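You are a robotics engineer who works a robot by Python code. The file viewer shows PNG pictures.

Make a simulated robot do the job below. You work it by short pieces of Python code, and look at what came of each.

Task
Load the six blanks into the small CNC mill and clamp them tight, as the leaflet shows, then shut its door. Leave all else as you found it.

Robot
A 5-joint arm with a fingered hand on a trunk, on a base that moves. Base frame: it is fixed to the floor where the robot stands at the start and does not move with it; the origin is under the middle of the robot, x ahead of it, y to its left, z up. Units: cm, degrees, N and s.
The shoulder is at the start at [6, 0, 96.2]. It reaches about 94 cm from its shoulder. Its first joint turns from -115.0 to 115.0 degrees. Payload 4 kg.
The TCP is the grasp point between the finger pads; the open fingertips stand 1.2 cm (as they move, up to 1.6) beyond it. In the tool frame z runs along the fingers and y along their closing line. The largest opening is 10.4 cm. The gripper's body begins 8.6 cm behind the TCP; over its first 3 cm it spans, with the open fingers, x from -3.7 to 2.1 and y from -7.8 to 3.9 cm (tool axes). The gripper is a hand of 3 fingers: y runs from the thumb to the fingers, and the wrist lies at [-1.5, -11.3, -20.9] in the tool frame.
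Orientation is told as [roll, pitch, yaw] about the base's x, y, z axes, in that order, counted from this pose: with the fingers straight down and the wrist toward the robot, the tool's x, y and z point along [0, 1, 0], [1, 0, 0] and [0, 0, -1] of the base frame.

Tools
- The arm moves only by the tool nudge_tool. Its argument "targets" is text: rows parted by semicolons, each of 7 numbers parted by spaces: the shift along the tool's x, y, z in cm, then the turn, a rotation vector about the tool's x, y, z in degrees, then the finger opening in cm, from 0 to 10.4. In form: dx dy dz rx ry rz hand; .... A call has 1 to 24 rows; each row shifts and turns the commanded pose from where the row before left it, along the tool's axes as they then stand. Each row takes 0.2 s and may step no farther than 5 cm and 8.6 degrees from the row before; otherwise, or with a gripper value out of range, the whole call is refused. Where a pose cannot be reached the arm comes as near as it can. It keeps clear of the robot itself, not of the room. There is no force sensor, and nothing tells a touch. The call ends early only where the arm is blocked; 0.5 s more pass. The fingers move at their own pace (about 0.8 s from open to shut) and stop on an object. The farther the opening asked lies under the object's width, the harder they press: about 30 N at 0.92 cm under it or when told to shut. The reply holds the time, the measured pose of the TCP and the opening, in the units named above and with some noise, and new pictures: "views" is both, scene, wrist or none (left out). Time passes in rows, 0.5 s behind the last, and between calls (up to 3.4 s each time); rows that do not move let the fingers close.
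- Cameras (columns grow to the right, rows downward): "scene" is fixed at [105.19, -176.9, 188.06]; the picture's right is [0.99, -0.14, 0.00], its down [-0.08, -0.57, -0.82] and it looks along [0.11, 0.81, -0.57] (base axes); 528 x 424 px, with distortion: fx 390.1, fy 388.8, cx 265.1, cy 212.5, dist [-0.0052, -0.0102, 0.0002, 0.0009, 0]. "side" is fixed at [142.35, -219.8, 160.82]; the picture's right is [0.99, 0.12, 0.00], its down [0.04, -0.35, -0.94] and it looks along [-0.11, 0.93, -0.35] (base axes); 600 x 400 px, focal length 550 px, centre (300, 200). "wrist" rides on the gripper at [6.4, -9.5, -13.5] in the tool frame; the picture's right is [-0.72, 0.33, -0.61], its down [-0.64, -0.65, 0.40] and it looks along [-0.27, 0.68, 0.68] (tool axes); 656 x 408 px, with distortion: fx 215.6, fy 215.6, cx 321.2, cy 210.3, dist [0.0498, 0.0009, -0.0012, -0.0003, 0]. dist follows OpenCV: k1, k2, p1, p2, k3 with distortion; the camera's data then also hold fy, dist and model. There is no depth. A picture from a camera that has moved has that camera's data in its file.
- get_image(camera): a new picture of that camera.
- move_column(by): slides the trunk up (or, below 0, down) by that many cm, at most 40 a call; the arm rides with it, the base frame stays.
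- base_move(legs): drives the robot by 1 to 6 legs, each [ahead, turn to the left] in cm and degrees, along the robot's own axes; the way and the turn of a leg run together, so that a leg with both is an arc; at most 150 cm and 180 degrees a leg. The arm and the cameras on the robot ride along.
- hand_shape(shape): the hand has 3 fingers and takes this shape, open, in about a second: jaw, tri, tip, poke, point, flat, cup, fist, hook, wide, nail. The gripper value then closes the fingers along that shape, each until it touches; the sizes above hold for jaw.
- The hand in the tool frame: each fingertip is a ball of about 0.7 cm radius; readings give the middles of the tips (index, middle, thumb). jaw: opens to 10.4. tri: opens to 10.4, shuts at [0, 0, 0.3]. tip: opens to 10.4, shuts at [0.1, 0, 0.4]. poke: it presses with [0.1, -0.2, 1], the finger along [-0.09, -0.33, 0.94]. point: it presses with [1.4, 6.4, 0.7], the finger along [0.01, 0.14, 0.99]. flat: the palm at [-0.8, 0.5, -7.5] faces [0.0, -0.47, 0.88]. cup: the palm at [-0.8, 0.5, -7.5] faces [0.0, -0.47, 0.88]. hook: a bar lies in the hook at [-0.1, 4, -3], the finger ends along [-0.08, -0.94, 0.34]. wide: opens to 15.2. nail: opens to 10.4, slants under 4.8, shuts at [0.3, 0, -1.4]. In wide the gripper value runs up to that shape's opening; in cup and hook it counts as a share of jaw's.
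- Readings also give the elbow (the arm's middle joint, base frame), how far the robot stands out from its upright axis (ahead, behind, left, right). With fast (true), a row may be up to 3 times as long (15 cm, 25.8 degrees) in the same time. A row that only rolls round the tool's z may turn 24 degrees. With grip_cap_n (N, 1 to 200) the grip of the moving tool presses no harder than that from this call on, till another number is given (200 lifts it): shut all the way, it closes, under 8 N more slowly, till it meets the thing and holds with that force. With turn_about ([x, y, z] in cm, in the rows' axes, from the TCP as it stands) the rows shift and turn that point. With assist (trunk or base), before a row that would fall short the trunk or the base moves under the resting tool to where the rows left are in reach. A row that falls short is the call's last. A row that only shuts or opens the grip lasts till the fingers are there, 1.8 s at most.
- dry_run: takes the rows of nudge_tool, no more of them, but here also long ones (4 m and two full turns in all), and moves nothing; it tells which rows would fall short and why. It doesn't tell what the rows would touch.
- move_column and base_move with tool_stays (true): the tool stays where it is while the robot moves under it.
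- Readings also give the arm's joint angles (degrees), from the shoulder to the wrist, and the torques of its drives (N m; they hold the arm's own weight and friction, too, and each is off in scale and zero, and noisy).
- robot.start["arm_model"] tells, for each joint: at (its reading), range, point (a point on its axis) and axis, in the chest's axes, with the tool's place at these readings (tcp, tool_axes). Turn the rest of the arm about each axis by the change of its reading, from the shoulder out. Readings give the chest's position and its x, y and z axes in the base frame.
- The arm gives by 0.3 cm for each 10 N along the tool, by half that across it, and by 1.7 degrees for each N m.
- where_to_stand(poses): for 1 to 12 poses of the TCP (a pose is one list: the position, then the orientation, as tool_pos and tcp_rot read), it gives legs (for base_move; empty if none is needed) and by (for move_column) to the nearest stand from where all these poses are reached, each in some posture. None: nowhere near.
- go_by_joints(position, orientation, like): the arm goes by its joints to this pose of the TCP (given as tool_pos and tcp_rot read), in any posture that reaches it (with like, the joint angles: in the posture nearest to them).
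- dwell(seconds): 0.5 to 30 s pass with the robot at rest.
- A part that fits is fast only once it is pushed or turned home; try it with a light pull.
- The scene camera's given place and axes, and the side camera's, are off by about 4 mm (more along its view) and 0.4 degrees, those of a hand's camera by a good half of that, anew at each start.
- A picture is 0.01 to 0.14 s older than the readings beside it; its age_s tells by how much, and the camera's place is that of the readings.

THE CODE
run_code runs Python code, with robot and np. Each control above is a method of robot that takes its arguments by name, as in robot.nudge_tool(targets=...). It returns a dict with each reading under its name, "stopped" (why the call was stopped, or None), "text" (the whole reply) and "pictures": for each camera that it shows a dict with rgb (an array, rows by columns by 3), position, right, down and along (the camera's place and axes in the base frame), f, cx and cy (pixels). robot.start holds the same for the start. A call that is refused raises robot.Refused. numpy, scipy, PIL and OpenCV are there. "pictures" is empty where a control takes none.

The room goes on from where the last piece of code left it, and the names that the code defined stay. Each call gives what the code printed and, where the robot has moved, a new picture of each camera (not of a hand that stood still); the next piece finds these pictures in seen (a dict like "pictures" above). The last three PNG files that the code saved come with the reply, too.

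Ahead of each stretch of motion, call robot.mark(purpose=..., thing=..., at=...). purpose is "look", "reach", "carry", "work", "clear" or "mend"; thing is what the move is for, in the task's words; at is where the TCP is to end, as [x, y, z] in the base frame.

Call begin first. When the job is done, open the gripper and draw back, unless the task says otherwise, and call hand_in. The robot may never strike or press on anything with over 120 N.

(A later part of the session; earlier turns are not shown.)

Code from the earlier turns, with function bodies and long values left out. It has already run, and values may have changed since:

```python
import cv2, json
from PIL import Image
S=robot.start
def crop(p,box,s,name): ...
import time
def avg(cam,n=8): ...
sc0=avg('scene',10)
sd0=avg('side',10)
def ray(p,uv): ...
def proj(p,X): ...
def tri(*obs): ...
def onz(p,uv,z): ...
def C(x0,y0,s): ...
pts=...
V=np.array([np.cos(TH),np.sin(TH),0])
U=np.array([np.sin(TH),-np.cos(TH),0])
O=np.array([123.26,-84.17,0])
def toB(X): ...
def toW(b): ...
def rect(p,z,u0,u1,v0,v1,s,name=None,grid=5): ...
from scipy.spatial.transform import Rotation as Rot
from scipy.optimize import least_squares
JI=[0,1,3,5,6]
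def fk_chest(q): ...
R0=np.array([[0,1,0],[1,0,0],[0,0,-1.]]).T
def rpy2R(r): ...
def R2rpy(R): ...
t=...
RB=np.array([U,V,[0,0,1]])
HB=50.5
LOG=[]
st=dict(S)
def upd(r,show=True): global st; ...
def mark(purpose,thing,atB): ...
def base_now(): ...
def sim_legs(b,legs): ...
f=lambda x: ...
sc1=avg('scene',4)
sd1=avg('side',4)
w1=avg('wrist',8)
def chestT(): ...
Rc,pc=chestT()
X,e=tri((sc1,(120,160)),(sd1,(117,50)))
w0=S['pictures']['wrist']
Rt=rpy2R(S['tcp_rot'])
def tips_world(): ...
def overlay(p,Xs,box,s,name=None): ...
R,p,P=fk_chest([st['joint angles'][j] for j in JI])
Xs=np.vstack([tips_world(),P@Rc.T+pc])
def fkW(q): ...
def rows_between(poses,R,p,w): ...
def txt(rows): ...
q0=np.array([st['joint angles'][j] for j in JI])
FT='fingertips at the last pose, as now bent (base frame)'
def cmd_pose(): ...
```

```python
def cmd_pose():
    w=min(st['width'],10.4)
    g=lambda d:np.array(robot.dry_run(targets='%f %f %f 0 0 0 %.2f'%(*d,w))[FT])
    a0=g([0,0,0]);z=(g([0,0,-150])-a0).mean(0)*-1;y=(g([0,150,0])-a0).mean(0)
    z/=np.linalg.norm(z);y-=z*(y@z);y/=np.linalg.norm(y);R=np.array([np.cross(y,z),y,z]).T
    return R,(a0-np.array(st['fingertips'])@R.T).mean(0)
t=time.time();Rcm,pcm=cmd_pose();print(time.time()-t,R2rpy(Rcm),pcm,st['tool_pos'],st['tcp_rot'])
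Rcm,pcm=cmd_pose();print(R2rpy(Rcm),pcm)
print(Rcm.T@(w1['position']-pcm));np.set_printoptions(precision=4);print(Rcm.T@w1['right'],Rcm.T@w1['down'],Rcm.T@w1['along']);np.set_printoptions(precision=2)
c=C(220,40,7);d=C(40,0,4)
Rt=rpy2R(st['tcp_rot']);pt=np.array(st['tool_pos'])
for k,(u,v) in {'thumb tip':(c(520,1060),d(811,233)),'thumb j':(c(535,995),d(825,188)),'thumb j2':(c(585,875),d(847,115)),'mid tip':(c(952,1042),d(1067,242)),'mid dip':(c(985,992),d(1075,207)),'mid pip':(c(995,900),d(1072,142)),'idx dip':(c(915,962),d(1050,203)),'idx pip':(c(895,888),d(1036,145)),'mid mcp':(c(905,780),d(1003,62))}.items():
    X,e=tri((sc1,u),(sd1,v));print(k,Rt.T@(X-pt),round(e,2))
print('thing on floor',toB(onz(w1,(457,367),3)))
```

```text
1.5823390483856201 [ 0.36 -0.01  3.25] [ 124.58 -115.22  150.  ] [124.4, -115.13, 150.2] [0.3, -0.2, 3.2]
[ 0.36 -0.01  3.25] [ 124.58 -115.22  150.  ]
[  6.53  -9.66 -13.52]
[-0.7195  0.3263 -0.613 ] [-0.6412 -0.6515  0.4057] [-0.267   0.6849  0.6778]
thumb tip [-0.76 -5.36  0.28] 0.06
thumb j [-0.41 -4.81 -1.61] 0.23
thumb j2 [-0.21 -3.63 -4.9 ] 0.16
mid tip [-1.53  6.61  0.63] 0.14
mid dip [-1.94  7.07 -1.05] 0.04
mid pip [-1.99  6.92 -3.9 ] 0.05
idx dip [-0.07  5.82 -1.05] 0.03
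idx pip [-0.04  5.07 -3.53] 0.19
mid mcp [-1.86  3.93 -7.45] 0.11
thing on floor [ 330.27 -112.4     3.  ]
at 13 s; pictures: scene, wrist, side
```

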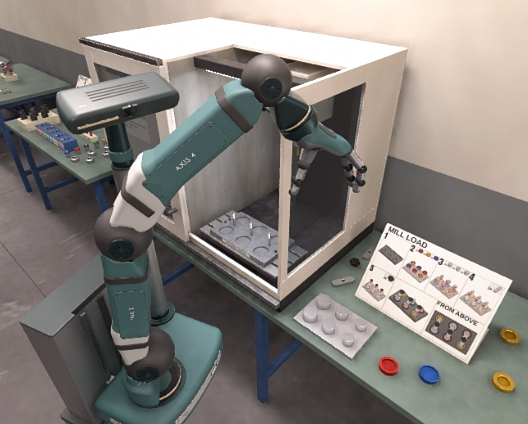

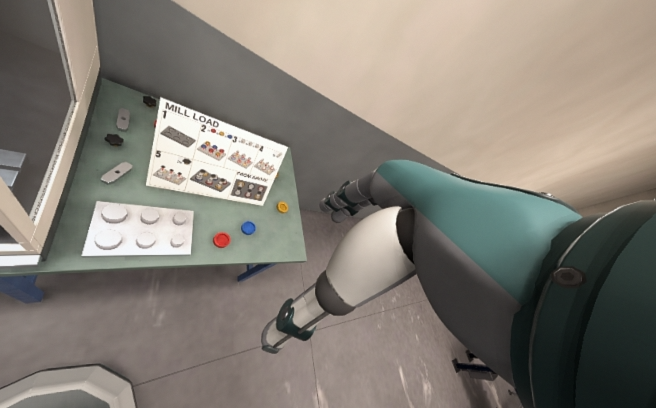

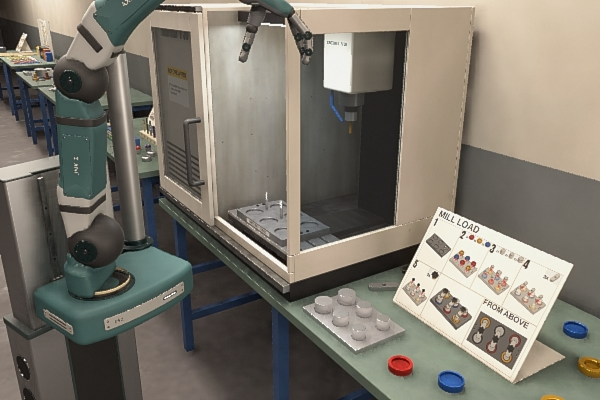

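```python
from scipy.interpolate import PchipInterpolator
CH=[]  # chest samples since the base last moved
def chestT():
    if not CH: CH.append((st['chest position'],st['robot x, y, heading'],st['chest axes']))
    p=np.mean([c[0] for c in CH],0);ax=np.mean([c[2] for c in CH],0);h=np.arctan2(ax[0][1],ax[0][0])
    return Rot.from_euler('z',h).as_matrix(),np.array([p[0],p[1],np.mean([c[0][2] for c in CH if abs(c[0][2]-CH[-1][0][2])<.5])])
def shoulderB():
    Rc,pc=chestT();return toB(pc+Rc@[6,0,0])
_R0,_p0,_P0=fk_chest([0,0,53,90,0])
L1=_P0[2]-_P0[1];L2=_P0[3]-_P0[2];l1=np.hypot(L1[0],L1[2]);l2=np.hypot(L2[0],L2[2]);a1=np.degrees(np.arctan2(L1[0],L1[2]));a2=np.degrees(np.arctan2(L2[0],L2[2]))-53
WR=_R0.T@(_P0[3]-_p0);AX7=np.array([0,np.sin(np.radians(37)),np.cos(np.radians(37))])
def Rarm(pitch,roll): return Rot.from_euler('y',pitch,degrees=True).as_matrix()@R0@Rot.from_rotvec(AX7*np.radians(roll)).as_matrix()
def ik(pB,pitch=0,roll=0,sh=None,head=None):
    # bench frame; returns R (bench), q, joint points
    if sh is None: sh=shoulderB()
    if head is None: head=np.degrees(np.arctan2(chestT()[0][1,0],chestT()[0][0,0]))+HB
    Ra=Rarm(pitch,roll);off=-Ra@WR;d=np.array(pB,float)-sh;rr=np.hypot(d[0],d[1])
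    al=np.arctan2(d[1],d[0])-np.arcsin(off[1]/rr);r=np.sqrt(rr*rr-off[1]**2)-off[0];z=d[2]-off[2];D=np.hypot(r,z)
    cb=(D*D-l1*l1-l2*l2)/(2*l1*l2);be=np.arccos(np.clip(cb,-1,1));t1=np.arctan2(r,z)-np.arctan2(l2*np.sin(be),l1+l2*np.cos(be))
    j2=np.degrees(t1)-a1;j4=np.degrees(t1+be)-a2-j2
    q=np.array([(head-np.degrees(al)+180)%360-180,j2,j4 if cb<=1 else -9,143+pitch-j2-j4,roll])
    Rz=Rot.from_euler('z',al).as_matrix()
    return Rz@Ra,q,np.array([sh,sh+Rz@[l1*np.sin(t1),0,l1*np.cos(t1)],sh+Rz@[r,0,z]])
QLIM=np.array([[-112,112],[-18,155],[2,147],[-115,115],[-172,172]])
DU=-1.3 # fixed-camera frame -> robot frame, along the bench
def boxd(P,lo,hi): return np.linalg.norm(np.maximum(np.maximum(np.array(lo)-P,P-np.array(hi)),0),axis=1)
def obst(P):
    P=P-[DU,0,0];o={}
    o['right wall']=boxd(P,[-3,0,79],[0,65,158]);o['left wall']=boxd(P,[-105,-2.5,79],[-50.3,65,158]);o['handle']=boxd(P,[-55,-8,99],[-52.5,0,123])
    o['head']=boxd(P,[-35,34,116],[-18,65,158]);o['light']=boxd(P,[-52,12,150],[0,18,158]);o['sill']=boxd(P,[-52,-3,79],[0,2.5,88]);o['wall']=66-P[:,1]
    e1=np.array([41.9,-1.5,0]);e1/=np.linalg.norm(e1);e2=np.array([.4,14.8,26]);e2-=e1*(e1@e2);e2/=np.linalg.norm(e2);Q=(P-[15.35,25.2,79])@np.array([e1,e2,np.cross(e1,e2)]).T
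    o['leaflet']=boxd(Q,[0,0,-.2],[42,30,.2]);return o
def body(R,p,J,w=8):
    S_=[];seg=lambda a,b,ra,rb,n,nm:[S_.append((a+(b-a)*t,ra+(rb-ra)*t,nm)) for t in np.linspace(0,1,n)]
    seg(J[0],J[1],5.5,5.5,8,'upper');seg(J[1],J[2],5,4,14,'fore');T=lambda x:p+R@np.array(x,float)
    seg(J[2],T([-1.5,-5.5,-13.1]),4,3.3,4,'wrist');seg(T([-.5,-4,-11]),T([-.4,3,-7.8]),2.6,2,4,'palm');S_.append((T([6.7,-10.2,-14.2]),2.6,'cam'))
    seg(T([.4,-3,-8]),T([0,-w/2-.7,.3]),1.6,.8,5,'thumb')
    for x in(.6,-1.3): seg(T([x,w/2+.7,.3]),T([x,w/4+3.8,-4]),.8,1,3,'finger')
    return S_
def clearance(R,p,J,w=8):
    S_=body(R,p,J,w);P=np.array([s[0] for s in S_]);rad=np.array([s[1] for s in S_])
    return min(((d-rad).min(),k,S_[int((d-rad).argmin())][2]) for k,d in obst(P).items())
CUR={}
def sync():
    R,p=cmd_pose();CUR['R']=RB@R;CUR['p']=toB(p)
    q=[st['joint angles'][j] for j in JI];CUR.setdefault('w',10.4)
    f=lambda x:Rot.from_matrix(ik(CUR['p'],*x)[0].T@CUR['R']).as_rotvec(degrees=True)
    s=least_squares(f,[q[1]+q[2]+q[3]-143,q[4]]);CUR['pitch'],CUR['roll']=s.x;CUR['off']=np.linalg.norm(s.fun)
def W(p,pitch=0,roll=0,w=None,v=None): return dict(p=np.array(p,float),pitch=pitch,roll=roll,w=w,v=v)
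def plan(wps,v=4.4,vend=1.0,vstart=1.5,cyl=True,dw=3.5):
    sh=shoulderB();a0=np.arctan2(*(CUR['p']-sh)[1::-1])
    def enc(p):
        if not cyl: return list(p)
        d=p-sh;a=(np.arctan2(d[1],d[0])-a0+np.pi)%(2*np.pi)-np.pi;return [a*50,np.hypot(d[0],d[1]),p[2]]
    def dec(x): return np.array(x[:3]) if not cyl else np.array([sh[0]+x[1]*np.cos(x[0]/50+a0),sh[1]+x[1]*np.sin(x[0]/50+a0),x[2]])
    X=[enc(CUR['p'])+[CUR['pitch'],CUR['roll'],CUR['w']]];vs=[v]
    for k in wps: X.append(enc(k['p'])+[k['pitch'],k['roll'],X[-1][5] if k['w'] is None else k['w']]);vs.append(k['v'] or v)
    X=np.array(X);s=np.r_[0,np.cumsum(np.linalg.norm(np.diff(X,axis=0)*[1,1,1,.4,.3,.2],axis=1)+1e-3)];F=PchipInterpolator(s,X)
    ss=np.linspace(0,s[-1],int(s[-1]*4)+20);Y=F(ss);Ps=np.array([dec(y) for y in Y]);head=np.degrees(np.arctan2(chestT()[0][1,0],chestT()[0][0,0]))+HB
    Rs=Rot.from_matrix([ik(p,y[3],y[4],sh,head)[0] for p,y in zip(Ps,Y)])
    ds=np.maximum(np.maximum(np.linalg.norm(np.diff(Ps,axis=0),axis=1),np.degrees((Rs[:-1].inv()*Rs[1:]).magnitude())*5/8.6),np.abs(np.diff(Y[:,5]))*4.4/dw/2)+1e-6
    vl=np.array(vs)[np.clip(np.searchsorted(s,(ss[1:]+ss[:-1])/2),1,len(s)-1)].astype(float);vl[0]=min(vl[0],vstart);vl[-1]=min(vl[-1],vend)
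    for i in range(1,len(vl)): vl[i]=min(vl[i],np.sqrt(vl[i-1]**2+2*1.6*ds[i]))
    for i in range(len(vl)-2,-1,-1): vl[i]=min(vl[i],np.sqrt(vl[i+1]**2+2*1.2*ds[i]))
    T=np.r_[0,np.cumsum(ds/vl)];n=max(1,int(np.ceil(T[-1]-.02)));out=[]
    for y in F(np.interp(np.linspace(0,T[-1],n+1)[1:],T,ss)):
        p=dec(y);R,q,J=ik(p,y[3],y[4],sh,head);out.append(dict(R=R,p=p,q=q,J=J,w=float(y[5]),pitch=y[3],roll=y[4]))
    return out
def rows_of(pl): return rows_between([(k['R'],k['p']) for k in pl],CUR['R'],CUR['p'],[k['w'] for k in pl])
def check(pl,dry=True,quiet=False):
    q=np.array([k['q'] for k in pl]);cl=min(clearance(k['R'],k['p'],k['J'],k['w'])+(i,) for i,k in enumerate(pl))
    ok=bool((q>=QLIM[:,0]).all() and (q<=QLIM[:,1]).all())
    t=robot.dry_run(targets=txt(rows_of(pl)[:24]))['text'].split('\n')[0] if dry else ''
    if not quiet or not ok or 'short' in t: print(len(pl),'rows; q',q.min(0).round(),q.max(0).round(),'ok' if ok else 'LIMIT','clear %.1f'%cl[0],cl[1:],t[:200])
    return ok and 'short' not in t,cl[0]
def run(pl,minclear=1.0,**kw):
    ok,cl=check(pl,quiet=True)
    assert ok and cl>minclear,('not run',ok,cl)
    rows=rows_of(pl)
    for i in range(0,len(rows),24):
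        r=robot.nudge_tool(targets=txt(rows[i:i+24]),**kw);upd(r,i+24>=len(rows) or bool(r['stopped']));CH.append((st['chest position'],st['robot x, y, heading'],st['chest axes']))
        if r['stopped']: print(r['text'][:300]);CUR['w']=pl[min(i+23,len(pl)-1)]['w'];sync();raise RuntimeError('stopped')
    k=pl[-1];CUR.update(R=k['R'],p=k['p'],pitch=k['pitch'],roll=k['roll'],w=k['w']);return r
def go(wps,minclear=1.0,kw={},**k): return run(plan(wps,**k),minclear,**kw)
def drive(legs,**kw):
    r=upd(robot.base_move(legs=[[round(float(a),1),round(float(b),1)] for a,b in legs],**kw));CH.clear();sync()
    if r['stopped']: raise RuntimeError(r['text'][:300])
sync();print(CUR, shoulderB(), ik(CUR['p'],CUR['pitch'],CUR['roll'])[1])
pl=plan([W([37.2,5.5,90],w=8.5)]);check(pl)
mark('reach','red ring',[37.2,5.5,90]);run(pl)
w2=avg('wrist',6);sc2=avg('scene',3);sd2=avg('side',3)
k=dict(CUR);sync();print(k['p'],CUR['p'],CUR['off'],CUR['pitch'],CUR['roll'],CUR['R'].T@(toB(w2['position'])-CUR['p']))
crop(w2,(130,130,430,400),4,'a.png');crop(sd2,(280,180,480,400),5,'b.png')
```

```text
{'R': array([[-0.81,  0.59, -0.  ],
       [ 0.59,  0.81,  0.  ],
       [ 0.01,  0.  , -1.  ]]), 'p': array([ 24.8 , -18.73, 150.  ]), 'w': 10.4, 'pitch': np.float64(-0.0089560198122272), 'roll': np.float64(0.6246540322475842), 'off': np.float64(0.0233634656745928)} [  3.54 -50.92 112.06] [-35.15  -3.77  55.86  90.9    0.62]
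17 rows; q [-39.  -8.  62.   8.   0.] [-35.  45. 103.  87.   1.] ok clear 16.7 ('leaflet', 'finger', 16) every row is in reach
t 16.4 stop None | tcpB [37.18  5.53 89.79] w 8.4 q [-38.7, 45.3, 89.8, 8.2, -0.3] | base [ -2.09 -52.58 111.99] 19.0
[37.2  5.5 90. ] [37.26  5.43 90.15] 0.02001953253583726 -0.015489913623743672 -0.15844202684580033 [  6.63  -9.41 -13.27]
at 16 s; pictures: scene, wrist, side, a.png, b.png
```

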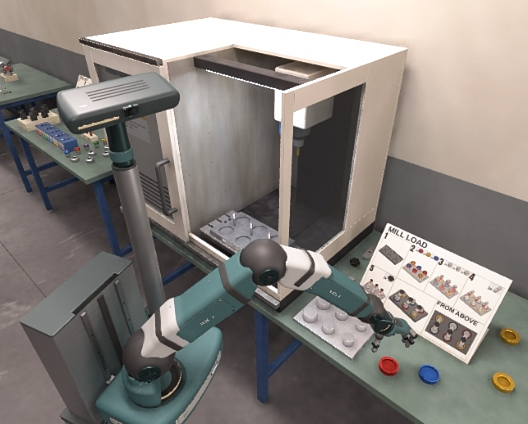

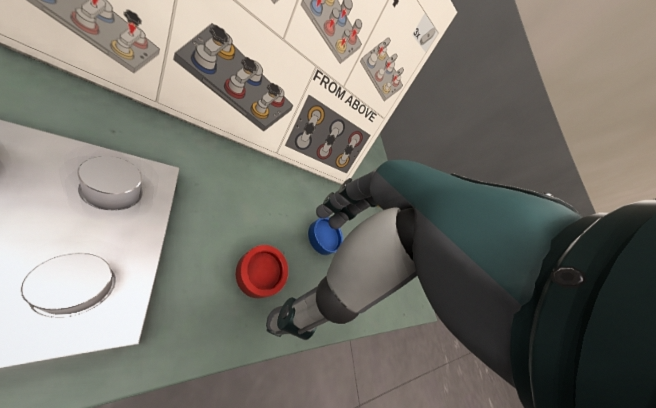

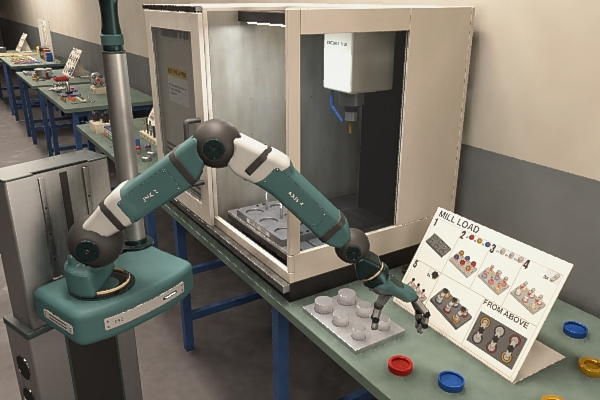

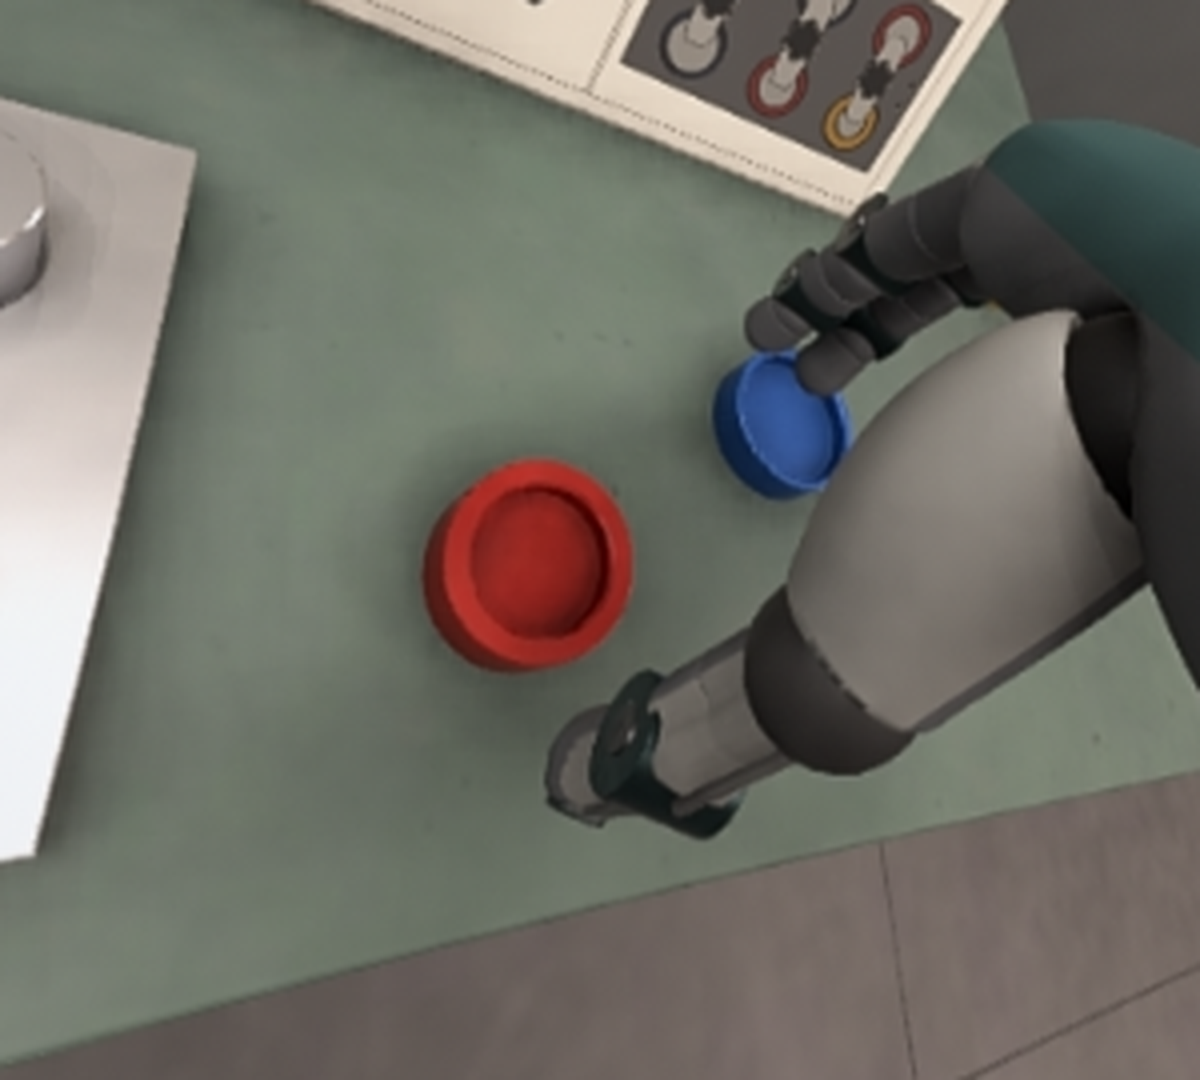

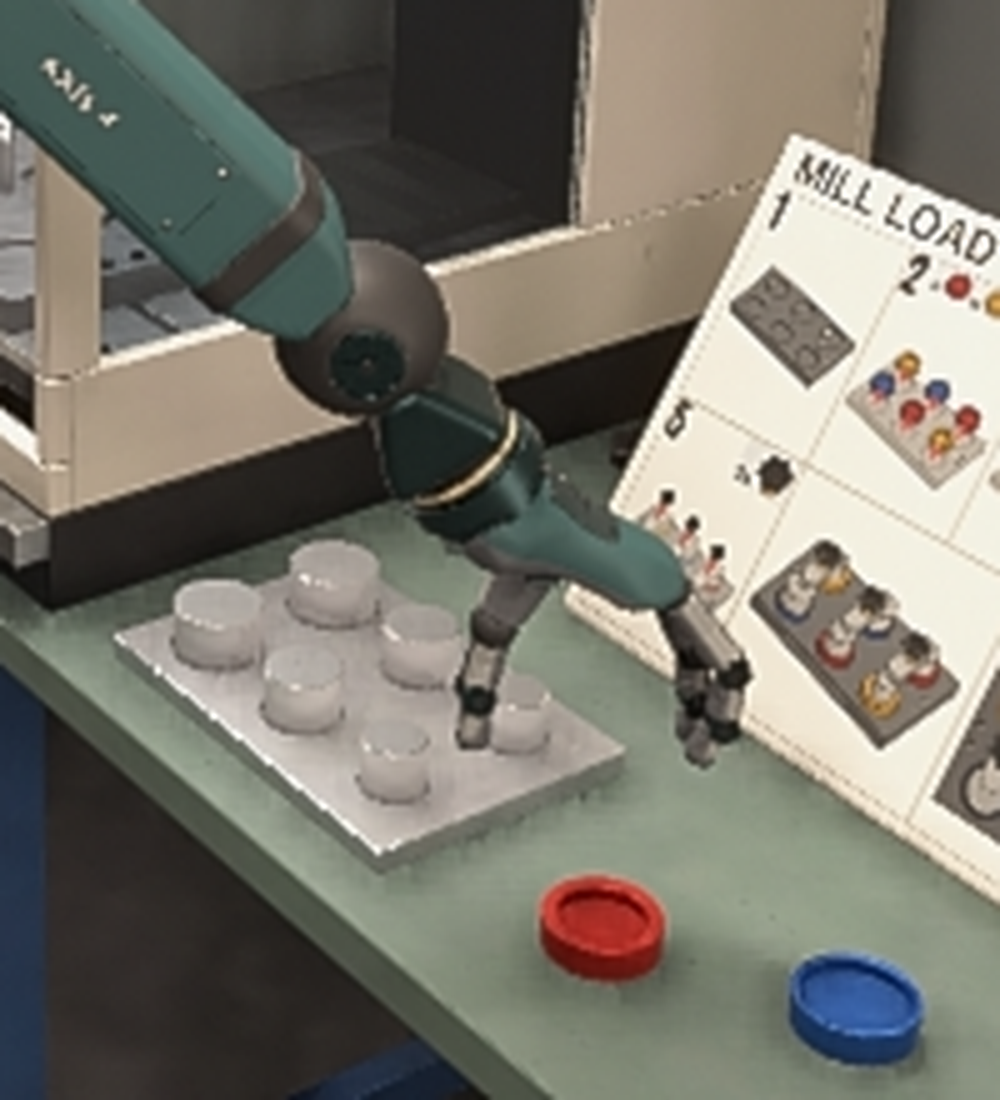

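```python
from scipy.ndimage import map_coordinates, gaussian_filter
def rectplane(p,o,e1,e2,a,b,s):
    x,y=np.meshgrid(np.arange(*a,1/s),np.arange(b[1],b[0],-1/s));X=np.array([toW(o)])+x.reshape(-1,1)*(RB.T@e1)+y.reshape(-1,1)*(RB.T@e2)
    q=proj(p,X).astype(np.float32);return cv2.remap(p['rgb'],q[:,0].reshape(x.shape),q[:,1].reshape(x.shape),cv2.INTER_CUBIC)
e1=np.array([41.9,-1.5,0]);e1/=np.linalg.norm(e1);e2=np.array([.4,14.8,26]);e2-=e1*(e1@e2);e2/=np.linalg.norm(e2)
Image.fromarray(rectplane(w2,[14,25.2,79],e1,e2,(-1,44),(-1,28),32)).save('a.png')
def circW(cB,r,ang): 
    a=np.radians(ang);return O+(cB[0]+r*np.cos(a))[:,None]*U+(cB[1]+r*np.sin(a))[:,None]*V+[0,0,cB[2]]
def edges(p,cB,r,ang,win=3,sign=0,chan=None,sig=.6):
    img=gaussian_filter(p['rgb'].astype(float),(sig,sig,0));ang=np.asarray(ang,float)
    q=proj(p,circW(cB,r,ang));t=proj(p,circW(cB,r,ang+.5))-q;n=np.stack([t[:,1],-t[:,0]],1);n/=np.linalg.norm(n,axis=1)[:,None]
    n*=np.sign(((proj(p,circW(cB,r+.1,ang))-q)*n).sum(1))[:,None]
    s=np.arange(-win-.5,win+.51,.1);xy=q[:,None]+s[None,:,None]*n[:,None]
    I=np.stack([map_coordinates(img[...,c],[xy[...,1],xy[...,0]],order=3,mode='nearest') for c in range(3)],-1)
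    g=I[:,10:]-I[:,:-10];g=np.linalg.norm(g,axis=2) if not sign else sign*(g@(np.ones(3)/3 if chan is None else np.array(chan,float)))
    k=g.argmax(1);return q+s[5:-5][k][:,None]*n,g.max(1)*((k>0)&(k<g.shape[1]-1))
def backB(p,uv,z):
    K=np.array([[p['f'],0,p['cx']],[0,p.get('fy',p['f']),p['cy']],[0,0,1]]);xy=cv2.undistortPoints(np.array(uv,float).reshape(-1,1,2),K,np.array(p.get('dist',np.zeros(5)),float))[:,0]
    d=(xy[:,:1]*p['right']+xy[:,1:]*p['down']+p['along'])@RB.T;o=toB(p['position']);return o+d*((z-o[2])/d[:,2])[:,None]
def fitcirc(p,cB,r,ang=np.arange(0,360,4),fixr=False,wins=(3,1.5),thr=3,**k):
    cB=np.array(cB,float)
    for win in wins:
        uv,g=edges(p,cB,r,ang,win,**k);uv=uv[g>thr];X=backB(p,uv,cB[2])[:,:2]
        s=least_squares(lambda x:np.r_[np.linalg.norm(X-x[:2],axis=1)-(r if fixr else x[2]),(x[2]-r)*.01],[cB[0],cB[1],r],loss='cauchy',f_scale=.04)
        cB[:2]=s.x[:2];r=r if fixr else s.x[2]
    return cB,r,np.median(np.abs(s.fun)),uv
def showfit(p,fits,name,s=8,pad=15):
    uv=np.vstack([f[3] for f in fits]);box=(int(uv[:,0].min()-pad),int(uv[:,1].min()-pad),int(uv[:,0].max()+pad),int(uv[:,1].max()+pad))
    im=np.array(Image.fromarray(p['rgb']).crop(box).resize((int((box[2]-box[0])*s),int((box[3]-box[1])*s)),Image.BICUBIC));T=lambda q:((q+.5-box[:2])*s).round().astype(np.int32)
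    for f in fits:
        for q in T(proj(p,circW(f[0],f[1],np.arange(0,360,3.)))): cv2.circle(im,tuple(q),1,(0,255,255),-1)
        for q in T(f[3]): cv2.circle(im,tuple(q),1,(255,255,0),-1)
    if name: Image.fromarray(im).save(name)
    return im
Image.fromarray(np.hstack([rect(w2,80.3,31,43,0,12,50,grid=2),rect(w2,79,31,43,0,12,50,grid=2)])).save('b.png')
ca=C(130,130,4);cw=C(60,60,5)
for k,(u,v) in {'red':(ca(538,563),cw(809,898)),'trayBR':(ca(196,152),cw(668,755)),'trayFR':(ca(35,856),cw(655,972)),'leafBR':(ca(848,216),cw(1017,729))}.items():
    X,e=tri((w2,u),(w1,v));print(k,toB(X),round(e,2))
```

```text
red [36.25  5.63 82.45] 0.07
trayBR [27.69 18.35 77.42] 0.19
trayFR [27.7   0.88 79.34] 0.23
leafBR [55.62 25.12 77.49] 0.13
at 16 s; pictures: a.png, b.png
```

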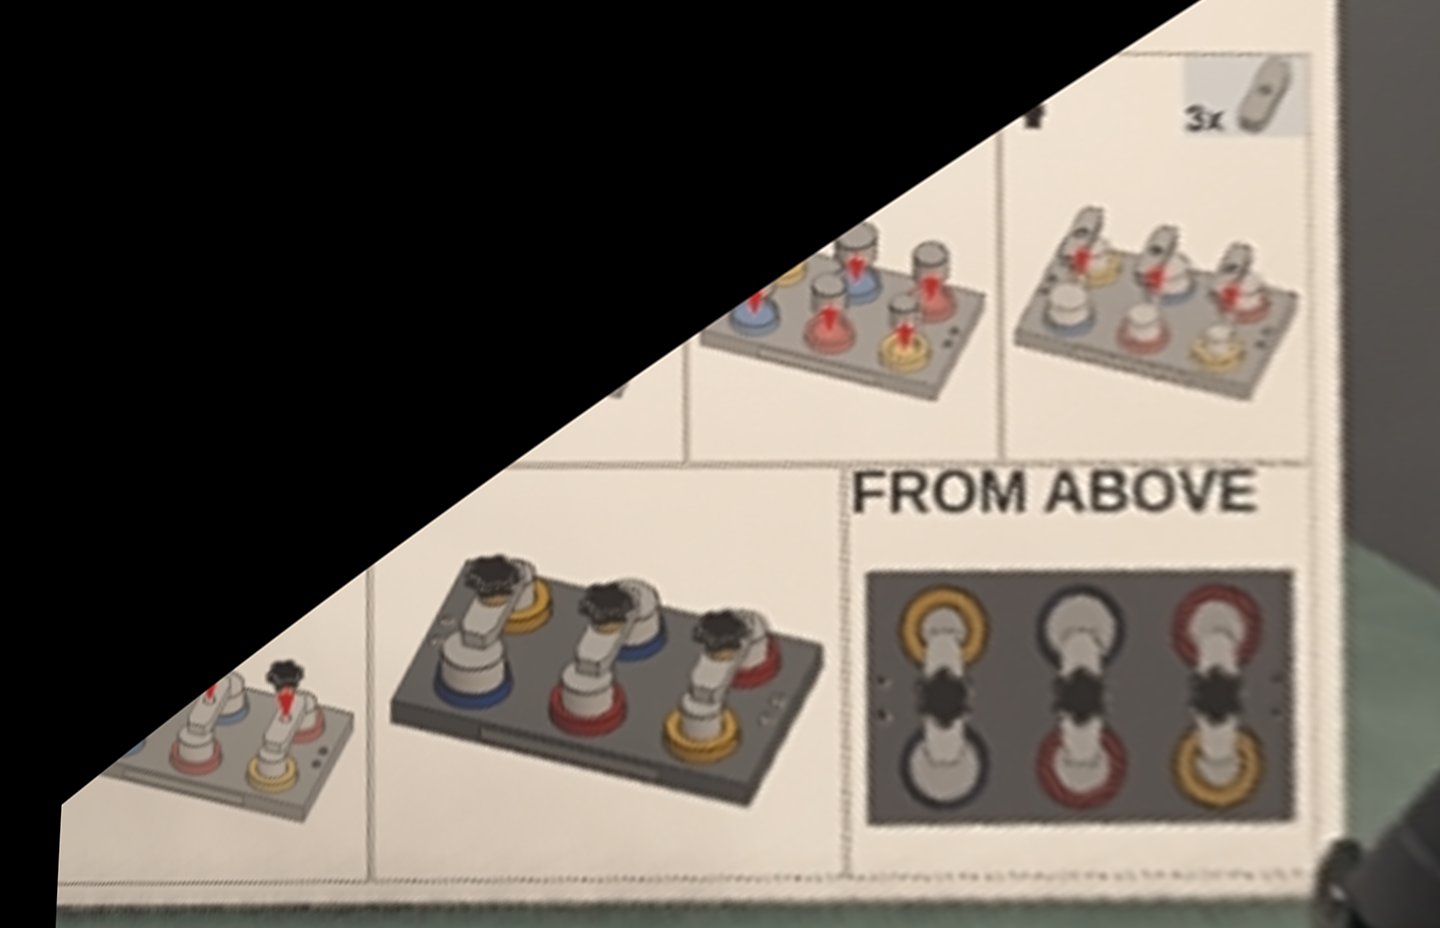

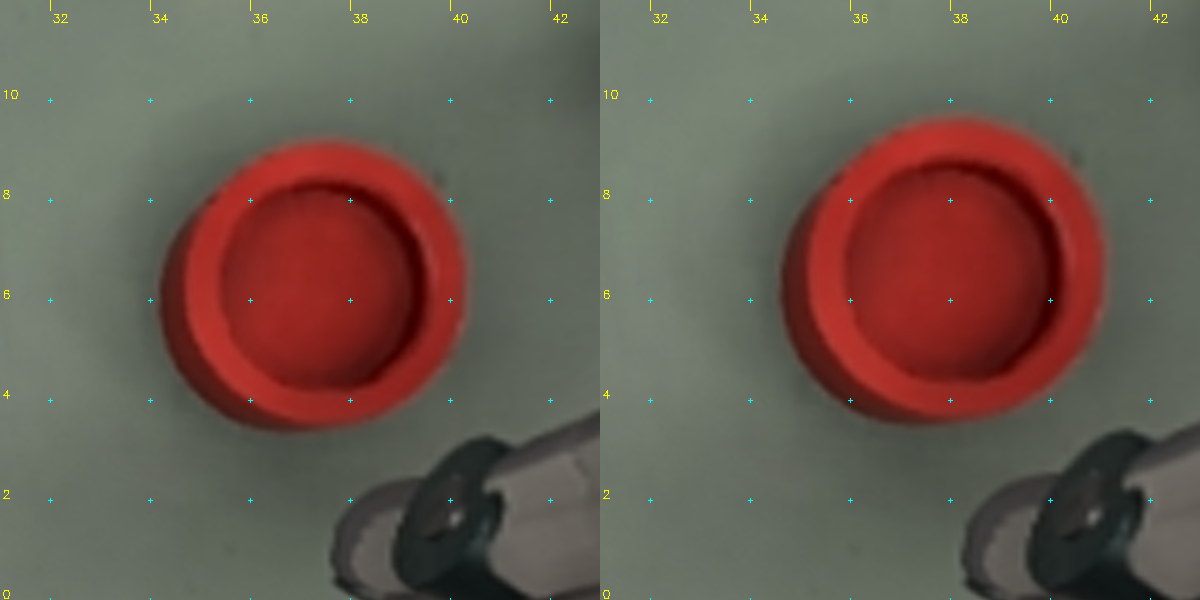

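```python
print(st['fingertips'])
Xs=tips_world();Rt=rpy2R(st['tcp_rot']);wr=np.array(st['tool_pos'])+Rt@WR
overlay(w2,Xs,(250,180,370,350),7,'a.png');overlay(sc2,np.vstack([Xs,wr]),(310,260,450,390),8,'b.png');overlay(sd2,np.vstack([Xs,wr]),(320,220,450,390),7,'c.png')
```

```text
[[0.56, 5.05, 0.44], [-1.05, 5.0, 0.44], [0.15, -5.1, 0.36]]
at 16 s; pictures: a.png, b.png, c.png
```

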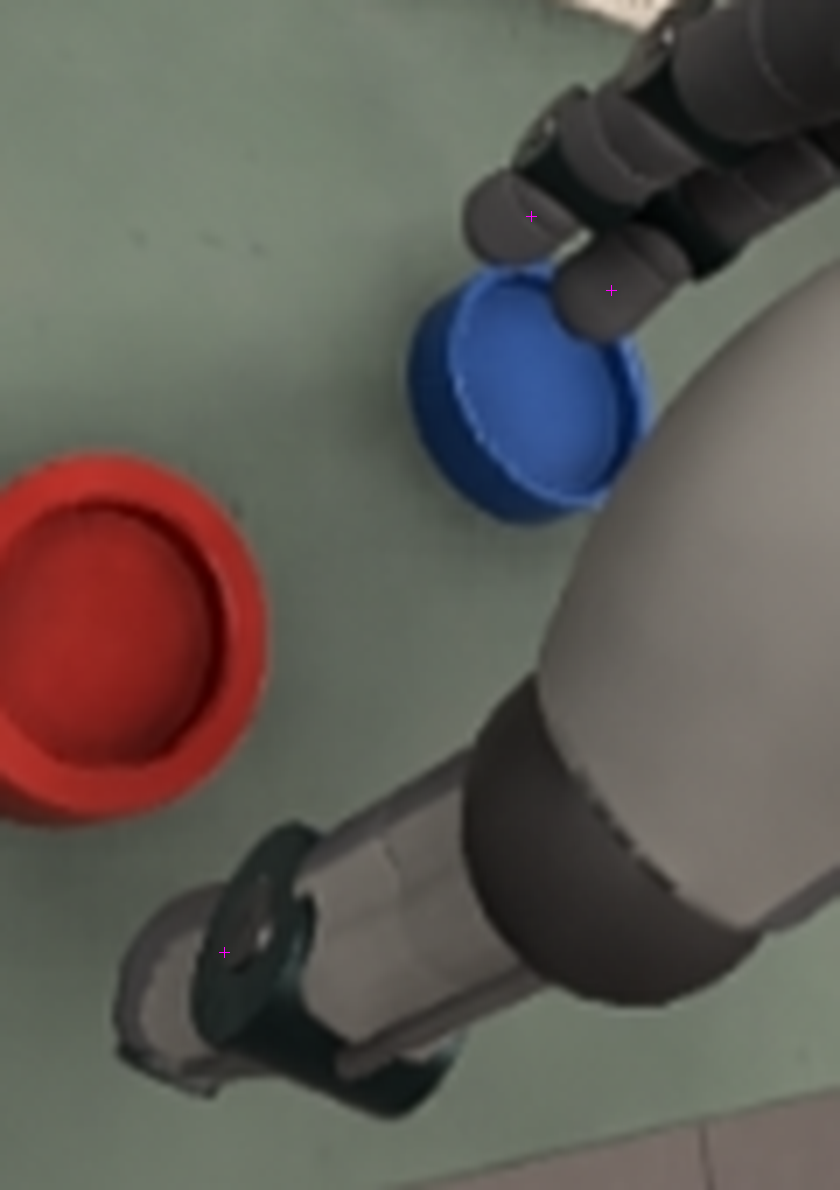

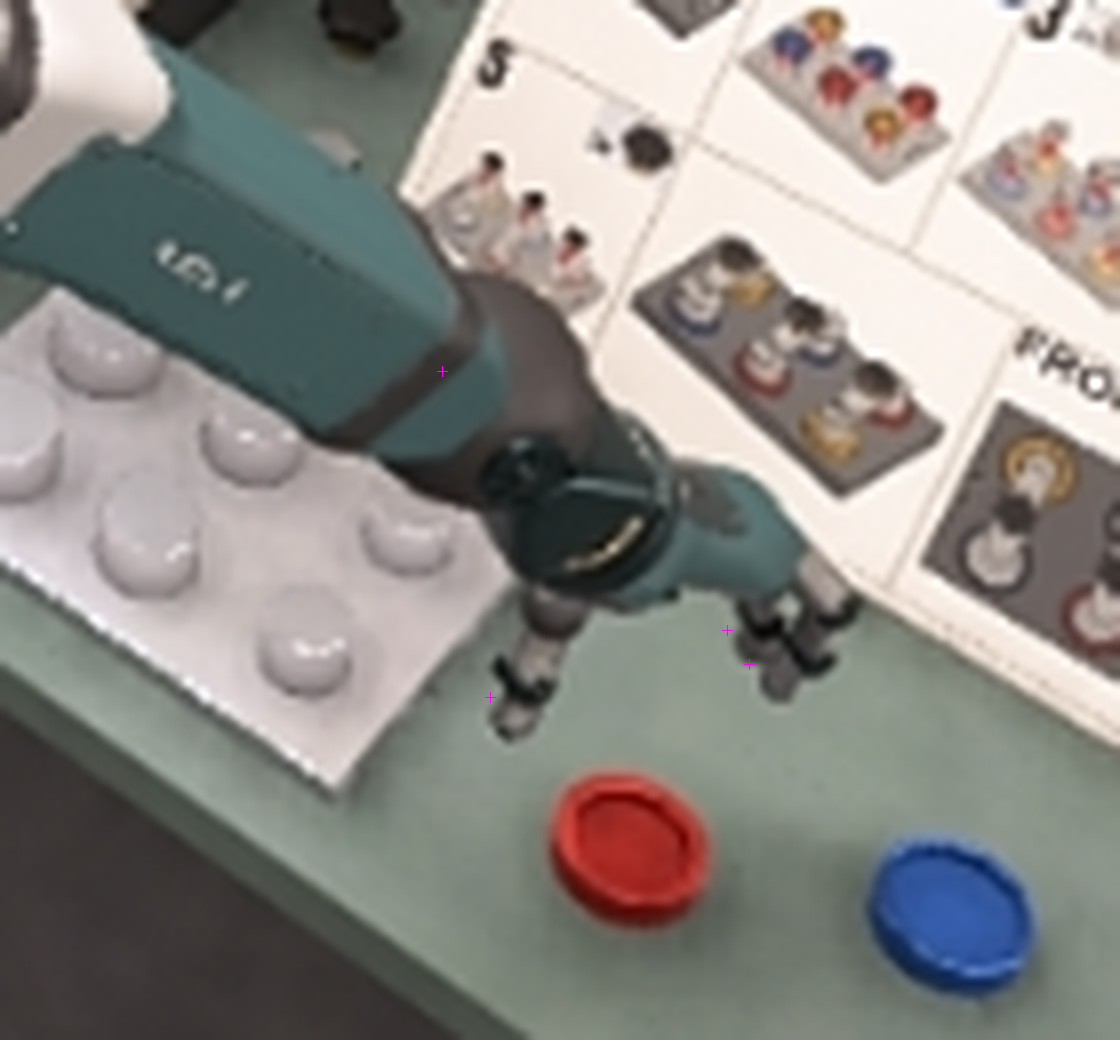

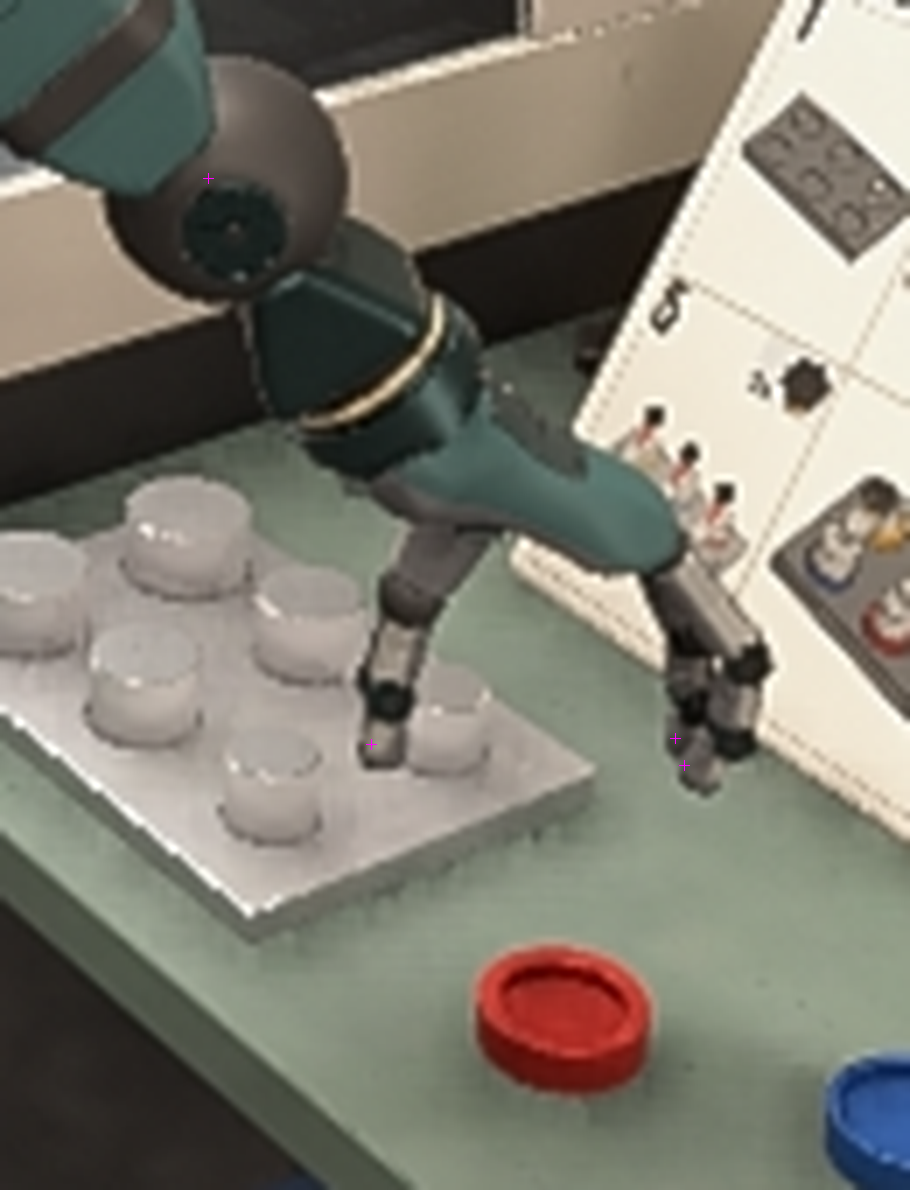

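```python
def adj(p,d):
    # d: shift (camera axes, cm) and turn (camera axes, deg)
    M=np.array([p['right'],p['down'],p['along']]).T;uu,_,vv=np.linalg.svd(M);M=uu@vv;M2=M@Rot.from_rotvec(np.radians(d[3:6])).as_matrix()
    return {**p,'position':p['position']+M@d[:3],'right':M2[:,0],'down':M2[:,1],'along':M2[:,2]}
IM={'sc':('scene',sc0),'sd':('side',sd0),'w1':('wrist',w1),'w2':('wrist',w2)}
OBS=[] # (image, landmark, uv, sigma)
KN={}  # landmarks known from the arm: position, sigma
for k,(u,v) in pts.items(): OBS+=[('sc',k,u,.6),('sd',k,v,.6)]
for k,uv in {'trayR':(668,755),'trayL':(107,979),'trayF':(655,972),'red':(809,898),'blue':(943,839),'leafTL':(501,184),'leafTR':(1142,436),'leafBL':(430,628),'leafBR':(1017,729),'strap':(287,559)}.items(): OBS.append(('w1',k,cw(*uv),.5))
for k,uv in {'trayR':(196,152),'trayF':(35,856),'red':(538,563),'blue':(790,422),'leafBR':(848,216)}.items(): OBS.append(('w2',k,ca(*uv),.6))
c1=C(250,180,7);c2=C(310,260,8);c3=C(320,220,7)
for k,X in zip(['i2','m2','t2','wr2'],list(Xs)+[wr]): KN[k]=(X,.08)
OBS+=[('w2','i2',c1(510,219),1),('w2','m2',c1(600,297),1),('w2','t2',c1(200,985),2),('sc','t2',c2(513,717),.6),('sc','m2',c2(779,683),.6),('sc','wr2',c2(474,390),.8),('sd','t2',c3(383,749),.6),('sd','m2',c3(701,773),.6),('sd','wr2',c3(226,177),.5)]
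L1_=LOG[1];Rt1=rpy2R(L1_['tcp_rot']);X1=np.array(L1_['tool_pos'])+np.vstack([L1_['fingertips'],WR])@Rt1.T
for k,X in zip(['i1','m1','t1','wr1'],X1): KN[k]=(X,.1)
OBS+=[('sc','t1',c(520,1060),.8),('sd','t1',d(811,233),.8),('sc','m1',c(952,1042),.8),('sd','m1',d(1067,242),.8),('sc','wr1',c(326,281),.8)]
def bundle():
    lm=sorted({o[1] for o in OBS});wi=[k for k in IM if IM[k][0]=='wrist'];X0=[]
    for k in lm: X0.append(KN[k][0] if k in KN else tri(*[(IM[o[0]][1],o[2]) for o in OBS if o[1]==k])[0])
    off={'scene':0,'side':6,'wrist':12};n=18+6*len(wi);idx={k:i for i,k in enumerate(lm)}
    grp={im:[o for o in OBS if o[0]==im] for im in IM}
    def res(x):
        X=x[n:].reshape(-1,3);r=[x[:18]/([.4,.4,.8,.4,.4,.4]*2+[.22,.22,.4,.25,.25,.25]),x[18:n]/([.07,.07,.07,.07,.07,.07]*len(wi))]
        for im,(cam,p) in IM.items():
            dd=x[off[cam]:off[cam]+6]+(x[18+6*wi.index(im):24+6*wi.index(im)] if cam=='wrist' else 0);g=grp[im]
            r.append(((proj(adj(p,dd),X[[idx[o[1]] for o in g]])-np.array([o[2] for o in g]))/np.array([o[3] for o in g])[:,None]).ravel())
        for k in KN: r.append((X[idx[k]]-KN[k][0])/KN[k][1])
        return np.concatenate(r)
    s=least_squares(res,np.r_[np.zeros(n),np.ravel(X0)],loss='soft_l1',f_scale=1.5);sd=np.sqrt(np.diag(np.linalg.inv(s.jac.T@s.jac)))
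    print('rms',np.sqrt(np.mean(s.fun**2)));CAL={k:s.x[v:v+6] for k,v in off.items()}
    for k,v in off.items(): print(k,CAL[k],sd[v:v+6])
    return CAL,{k:toB(s.x[n+3*i:n+3*i+3]) for k,i in idx.items()}
CAL,LM=bundle()
for k in ['red','blue','trayL','trayF','trayR','millbot','stud1top','stud1base','stud2base','pFL','pFM','leafTL','leafTR','leafBL','leafBR','milltopFR','milltopBR','sillL','handleTop']: print(k,LM[k])
```

```text
Traceback (most recent call last):
  File "code15", line 33, in <module>
    CAL,LM=bundle()
           ~~~~~~^^
  File "code15", line 29, in bundle
    s=least_squares(res,np.r_[np.zeros(n),np.ravel(X0)],loss='soft_l1',f_scale=1.5);sd=np.sqrt(np.diag(np.linalg.inv(s.jac.T@s.jac)))
  File "code15", line 27, in res
    for k in KN: r.append((X[idx[k]]-KN[k][0])/KN[k][1])
                             ~~~^^^
KeyError: 'i1'
at 16 s; pictures: none, as the robot has not moved
```

```python
del KN['i1']
CAL,LM=bundle()
for k in ['red','blue','trayL','trayF','trayR','millbot','stud1top','stud1base','stud2base','pFL','pFM','leafTL','leafTR','leafBL','leafBR','milltopFR','milltopBR','sillL','handleTop']: print(k,LM[k])
def cal(p,cam='wrist'): return adj(p,CAL[cam])
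p=cal(w2);z=LM['red'][2]
f1=fitcirc(p,[37.5,6.4,z],2.85);f2=fitcirc(p,[37.5,6.4,z],2.08)
print(f1[:3],f2[:3]);showfit(p,[f1,f2],'a.png',10)
```

```text
rms 0.4149036951135915
scene [-0.14 -0.34  0.42  0.02 -0.35 -0.01] [0.19 0.23 0.28 0.13 0.12 0.13]
side [-0.16  0.01 -0.01  0.05 -0.19 -0.15] [0.3  0.31 0.26 0.15 0.15 0.12]
wrist [ 0.08 -0.1   0.19 -0.04  0.37  0.01] [0.11 0.12 0.16 0.14 0.13 0.17]
red [37.83  6.52 79.77]
blue [48.36 12.33 79.6 ]
trayL [ 4.16  0.94 79.3 ]
trayF [28.2   1.01 79.28]
trayR [28.07 17.29 79.48]
millbot [-1.53  0.25 78.38]
stud1top [-37.29  12.71  98.85]
stud1base [-37.93  13.1   92.27]
stud2base [-27.9   12.99  92.49]
pFL [-37.42   8.22  92.61]
pFM [-27.59   8.16  92.95]
leafTL [ 14.12  40.54 104.48]
leafTR [ 56.32  39.53 104.51]
leafBL [13.94 25.58 78.31]
leafBR [55.78 25.04 78.  ]
milltopFR [ -2.45   0.84 158.08]
milltopBR [ -1.52  65.03 158.11]
sillL [-52.33   0.51  87.25]
handleTop [-54.89  -7.17 121.86]
(array([37.41,  6.29, 79.77]), np.float64(2.761632748229078), np.float64(0.027270425703618706)) (array([37.52,  6.32, 79.77]), np.float64(2.3193326992977843), np.float64(0.025448891053174272))
at 16 s; pictures: a.png
```

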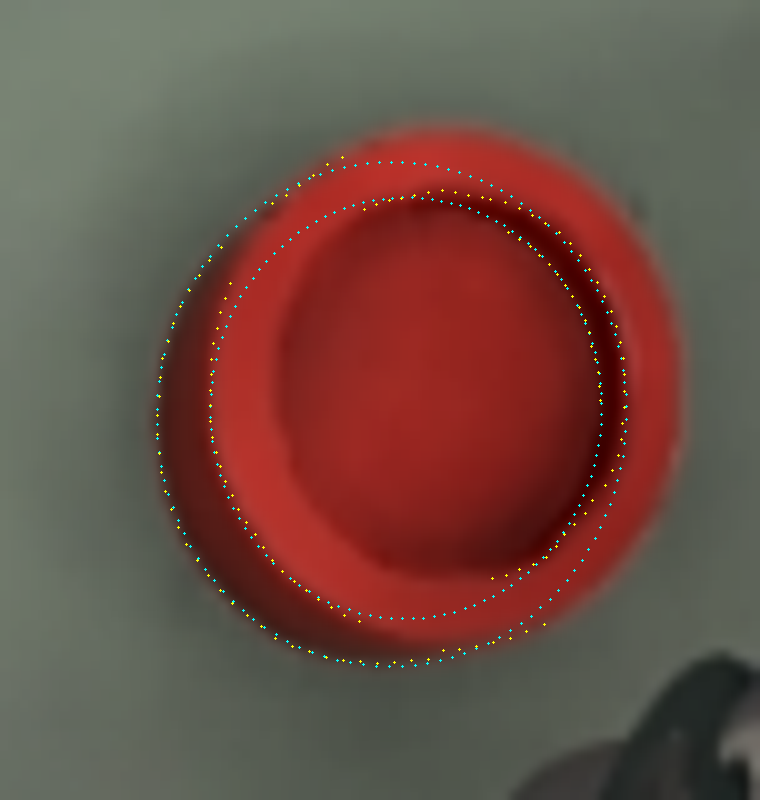

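```python
DU=-1.5
f1=fitcirc(p,[37.85,6.5,z],2.9,sign=-1,chan=[1,-.5,-.5],wins=(2,1.5));f2=fitcirc(p,[37.85,6.5,z],2.1,sign=1,chan=[1,-.5,-.5],wins=(2,1.5))
print(f1[:3],f2[:3])
for zb in (78.0,78.2,78.4):
    f3=fitcirc(p,[*f1[0][:2],zb],f1[1],ang=np.arange(140,260,3),fixr=True,wins=(2,1.5));print(f3[:3])
for zb in (78.8,79,79.2):
    f4=fitcirc(p,[*f2[0][:2],zb],f2[1],ang=np.arange(-30,70,3),fixr=True,wins=(2,1.5),sign=-1,chan=[1,0,0]);print(f4[:3])
showfit(p,[f1,f2,f3,f4],'a.png',10)
for nm,pp in (('sc',cal(sc0,'scene')),('sd',cal(sd0,'side'))):
    print(nm,fitcirc(pp,[37.85,6.5,z],2.9,sign=-1,chan=[1,-.5,-.5],wins=(1.5,1),ang=np.arange(30,220,5))[:3])
```

```text
(array([38.07,  6.6 , 79.77]), np.float64(2.90019356026033), np.float64(0.005025233405137275)) (array([38.03,  6.57, 79.77]), np.float64(2.190896851305947), np.float64(0.01638461784071099))
(array([38.14,  6.63, 78.  ]), np.float64(2.90019356026033), np.float64(0.009427331757347002))
(array([38.07,  6.6 , 78.2 ]), np.float64(2.90019356026033), np.float64(0.00960758070791079))
(array([38.01,  6.56, 78.4 ]), np.float64(2.90019356026033), np.float64(0.00933766797132507))
(array([38.13,  6.66, 78.8 ]), np.float64(2.190896851305947), np.float64(0.013949878847278274))
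(array([38.02,  6.6 , 79.  ]), np.float64(2.190896851305947), np.float64(0.013309665107774205))
(array([37.91,  6.55, 79.2 ]), np.float64(2.190896851305947), np.float64(0.014605522226984302))
sc (array([38.06,  6.56, 79.77]), np.float64(2.908704496749502), np.float64(0.006752470202305183))
sd (array([37.97,  6.62, 79.77]), np.float64(2.850915592978653), np.float64(0.01992230399651529))
at 16 s; pictures: a.png
```

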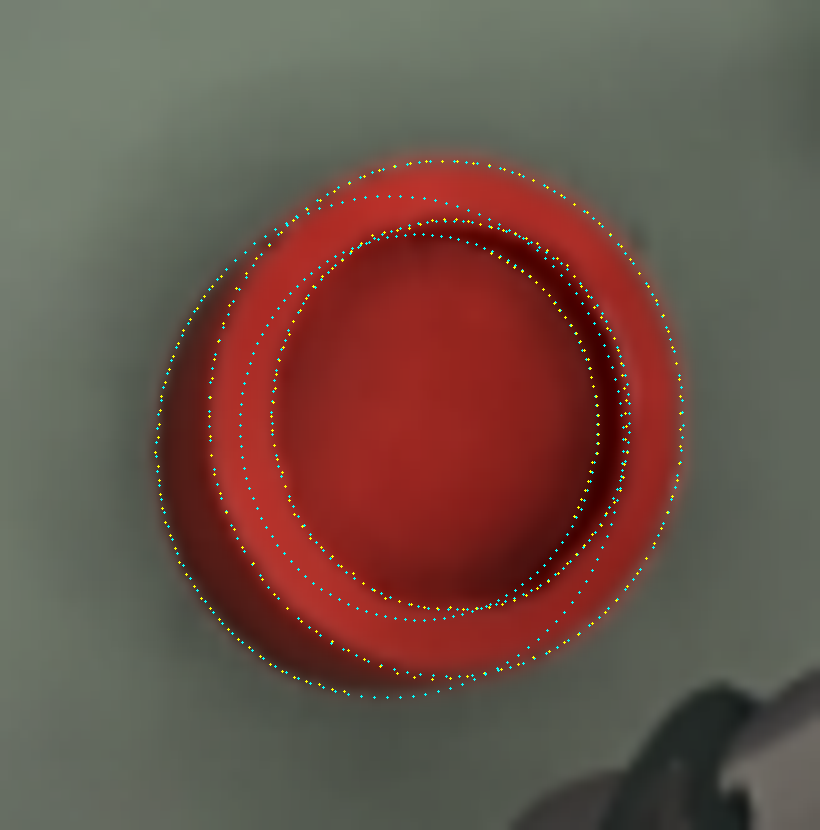

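```python
ZT=78.2
def tcp_for(cB,tool,pitch=0,roll=0):
    # TCP that puts the tool-frame point `tool` at cB
    p=np.array(cB,float)
    for i in range(4): p=np.array(cB,float)-ik(p,pitch,roll)[0]@np.array(tool,float)
    return p
def grip(w,cap=None,**kw):
    if cap: kw['grip_cap_n']=cap
    r=upd(robot.nudge_tool(targets='0 0 0 0 0 0 %.2f'%w,**kw));CUR['w']=w;print('tips',st['fingertips']);return r
def polar(al,r,z): sh=shoulderB();return np.array([sh[0]+r*np.cos(np.radians(al)),sh[1]+r*np.sin(np.radians(al)),z])
def topolar(p): d=np.array(p)-shoulderB();return np.degrees(np.arctan2(d[1],d[0])),np.hypot(d[0],d[1])
def tcam(p):
    # the wrist picture with its camera placed in the tool frame (so that bench-frame helpers give tool x,y and height=-z)
    R=np.array(CAMT['R']);q={**p,'position':toW(FL@CAMT['p']),'right':RB.T@FL@R[:,0],'down':RB.T@FL@R[:,1],'along':RB.T@FL@R[:,2]};return cal(q)
FL=np.diag([-1,1,-1.]) # tool -> pseudo bench: (-x, y, -z)
CAMT={'p':np.array([6.45,-9.52,-13.45]),'R':np.array([[-0.7195,0.3263,-0.613],[-0.6412,-0.6515,0.4057],[-0.267,0.6849,0.6778]]).T}
def camTCP(p):
    M=RB@np.array([p['right'],p['down'],p['along']]).T;R=M@np.linalg.inv(CAMT['R']);return R,toB(p['position'])-R@CAMT['p']
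print(camTCP(w2)[1])
g=tcp_for([38.07,6.6,79.8],[-.1,0,0])
mark('reach','red ring',g)
go([W(g+[0,0,4],w=7.6),W(g,v=1.8)],vend=.6)
w3=avg('wrist',3);print(camTCP(w3)[1],g)
grip(4.5,15)
w4=avg('wrist',3)
crop(w3,(230,170,410,350),4,'a.png');crop(w4,(230,170,410,350),4,'b.png')
```

```text
[37.16  5.55 89.94]
t 18.0 stop None | tcpB [37.81  6.65 79.78] w 7.73 q [-38.8, 58.7, 83.4, 1.0, -0.1] | base [ -2.09 -52.58 111.99] 19.0
[37.77  6.7  79.78] [37.99  6.65 79.8 ]
t 19.3 stop None | tcpB [37.82  6.65 79.76] w 5.0 q [-38.8, 58.8, 83.4, 1.0, -0.1] | base [ -2.09 -52.58 111.98] 19.0
tips [[0.66, 3.21, 0.38], [-1.1, 3.19, 0.44], [0.01, -3.4, 0.29]]
at 19 s; pictures: scene, wrist, side, a.png, b.png
```

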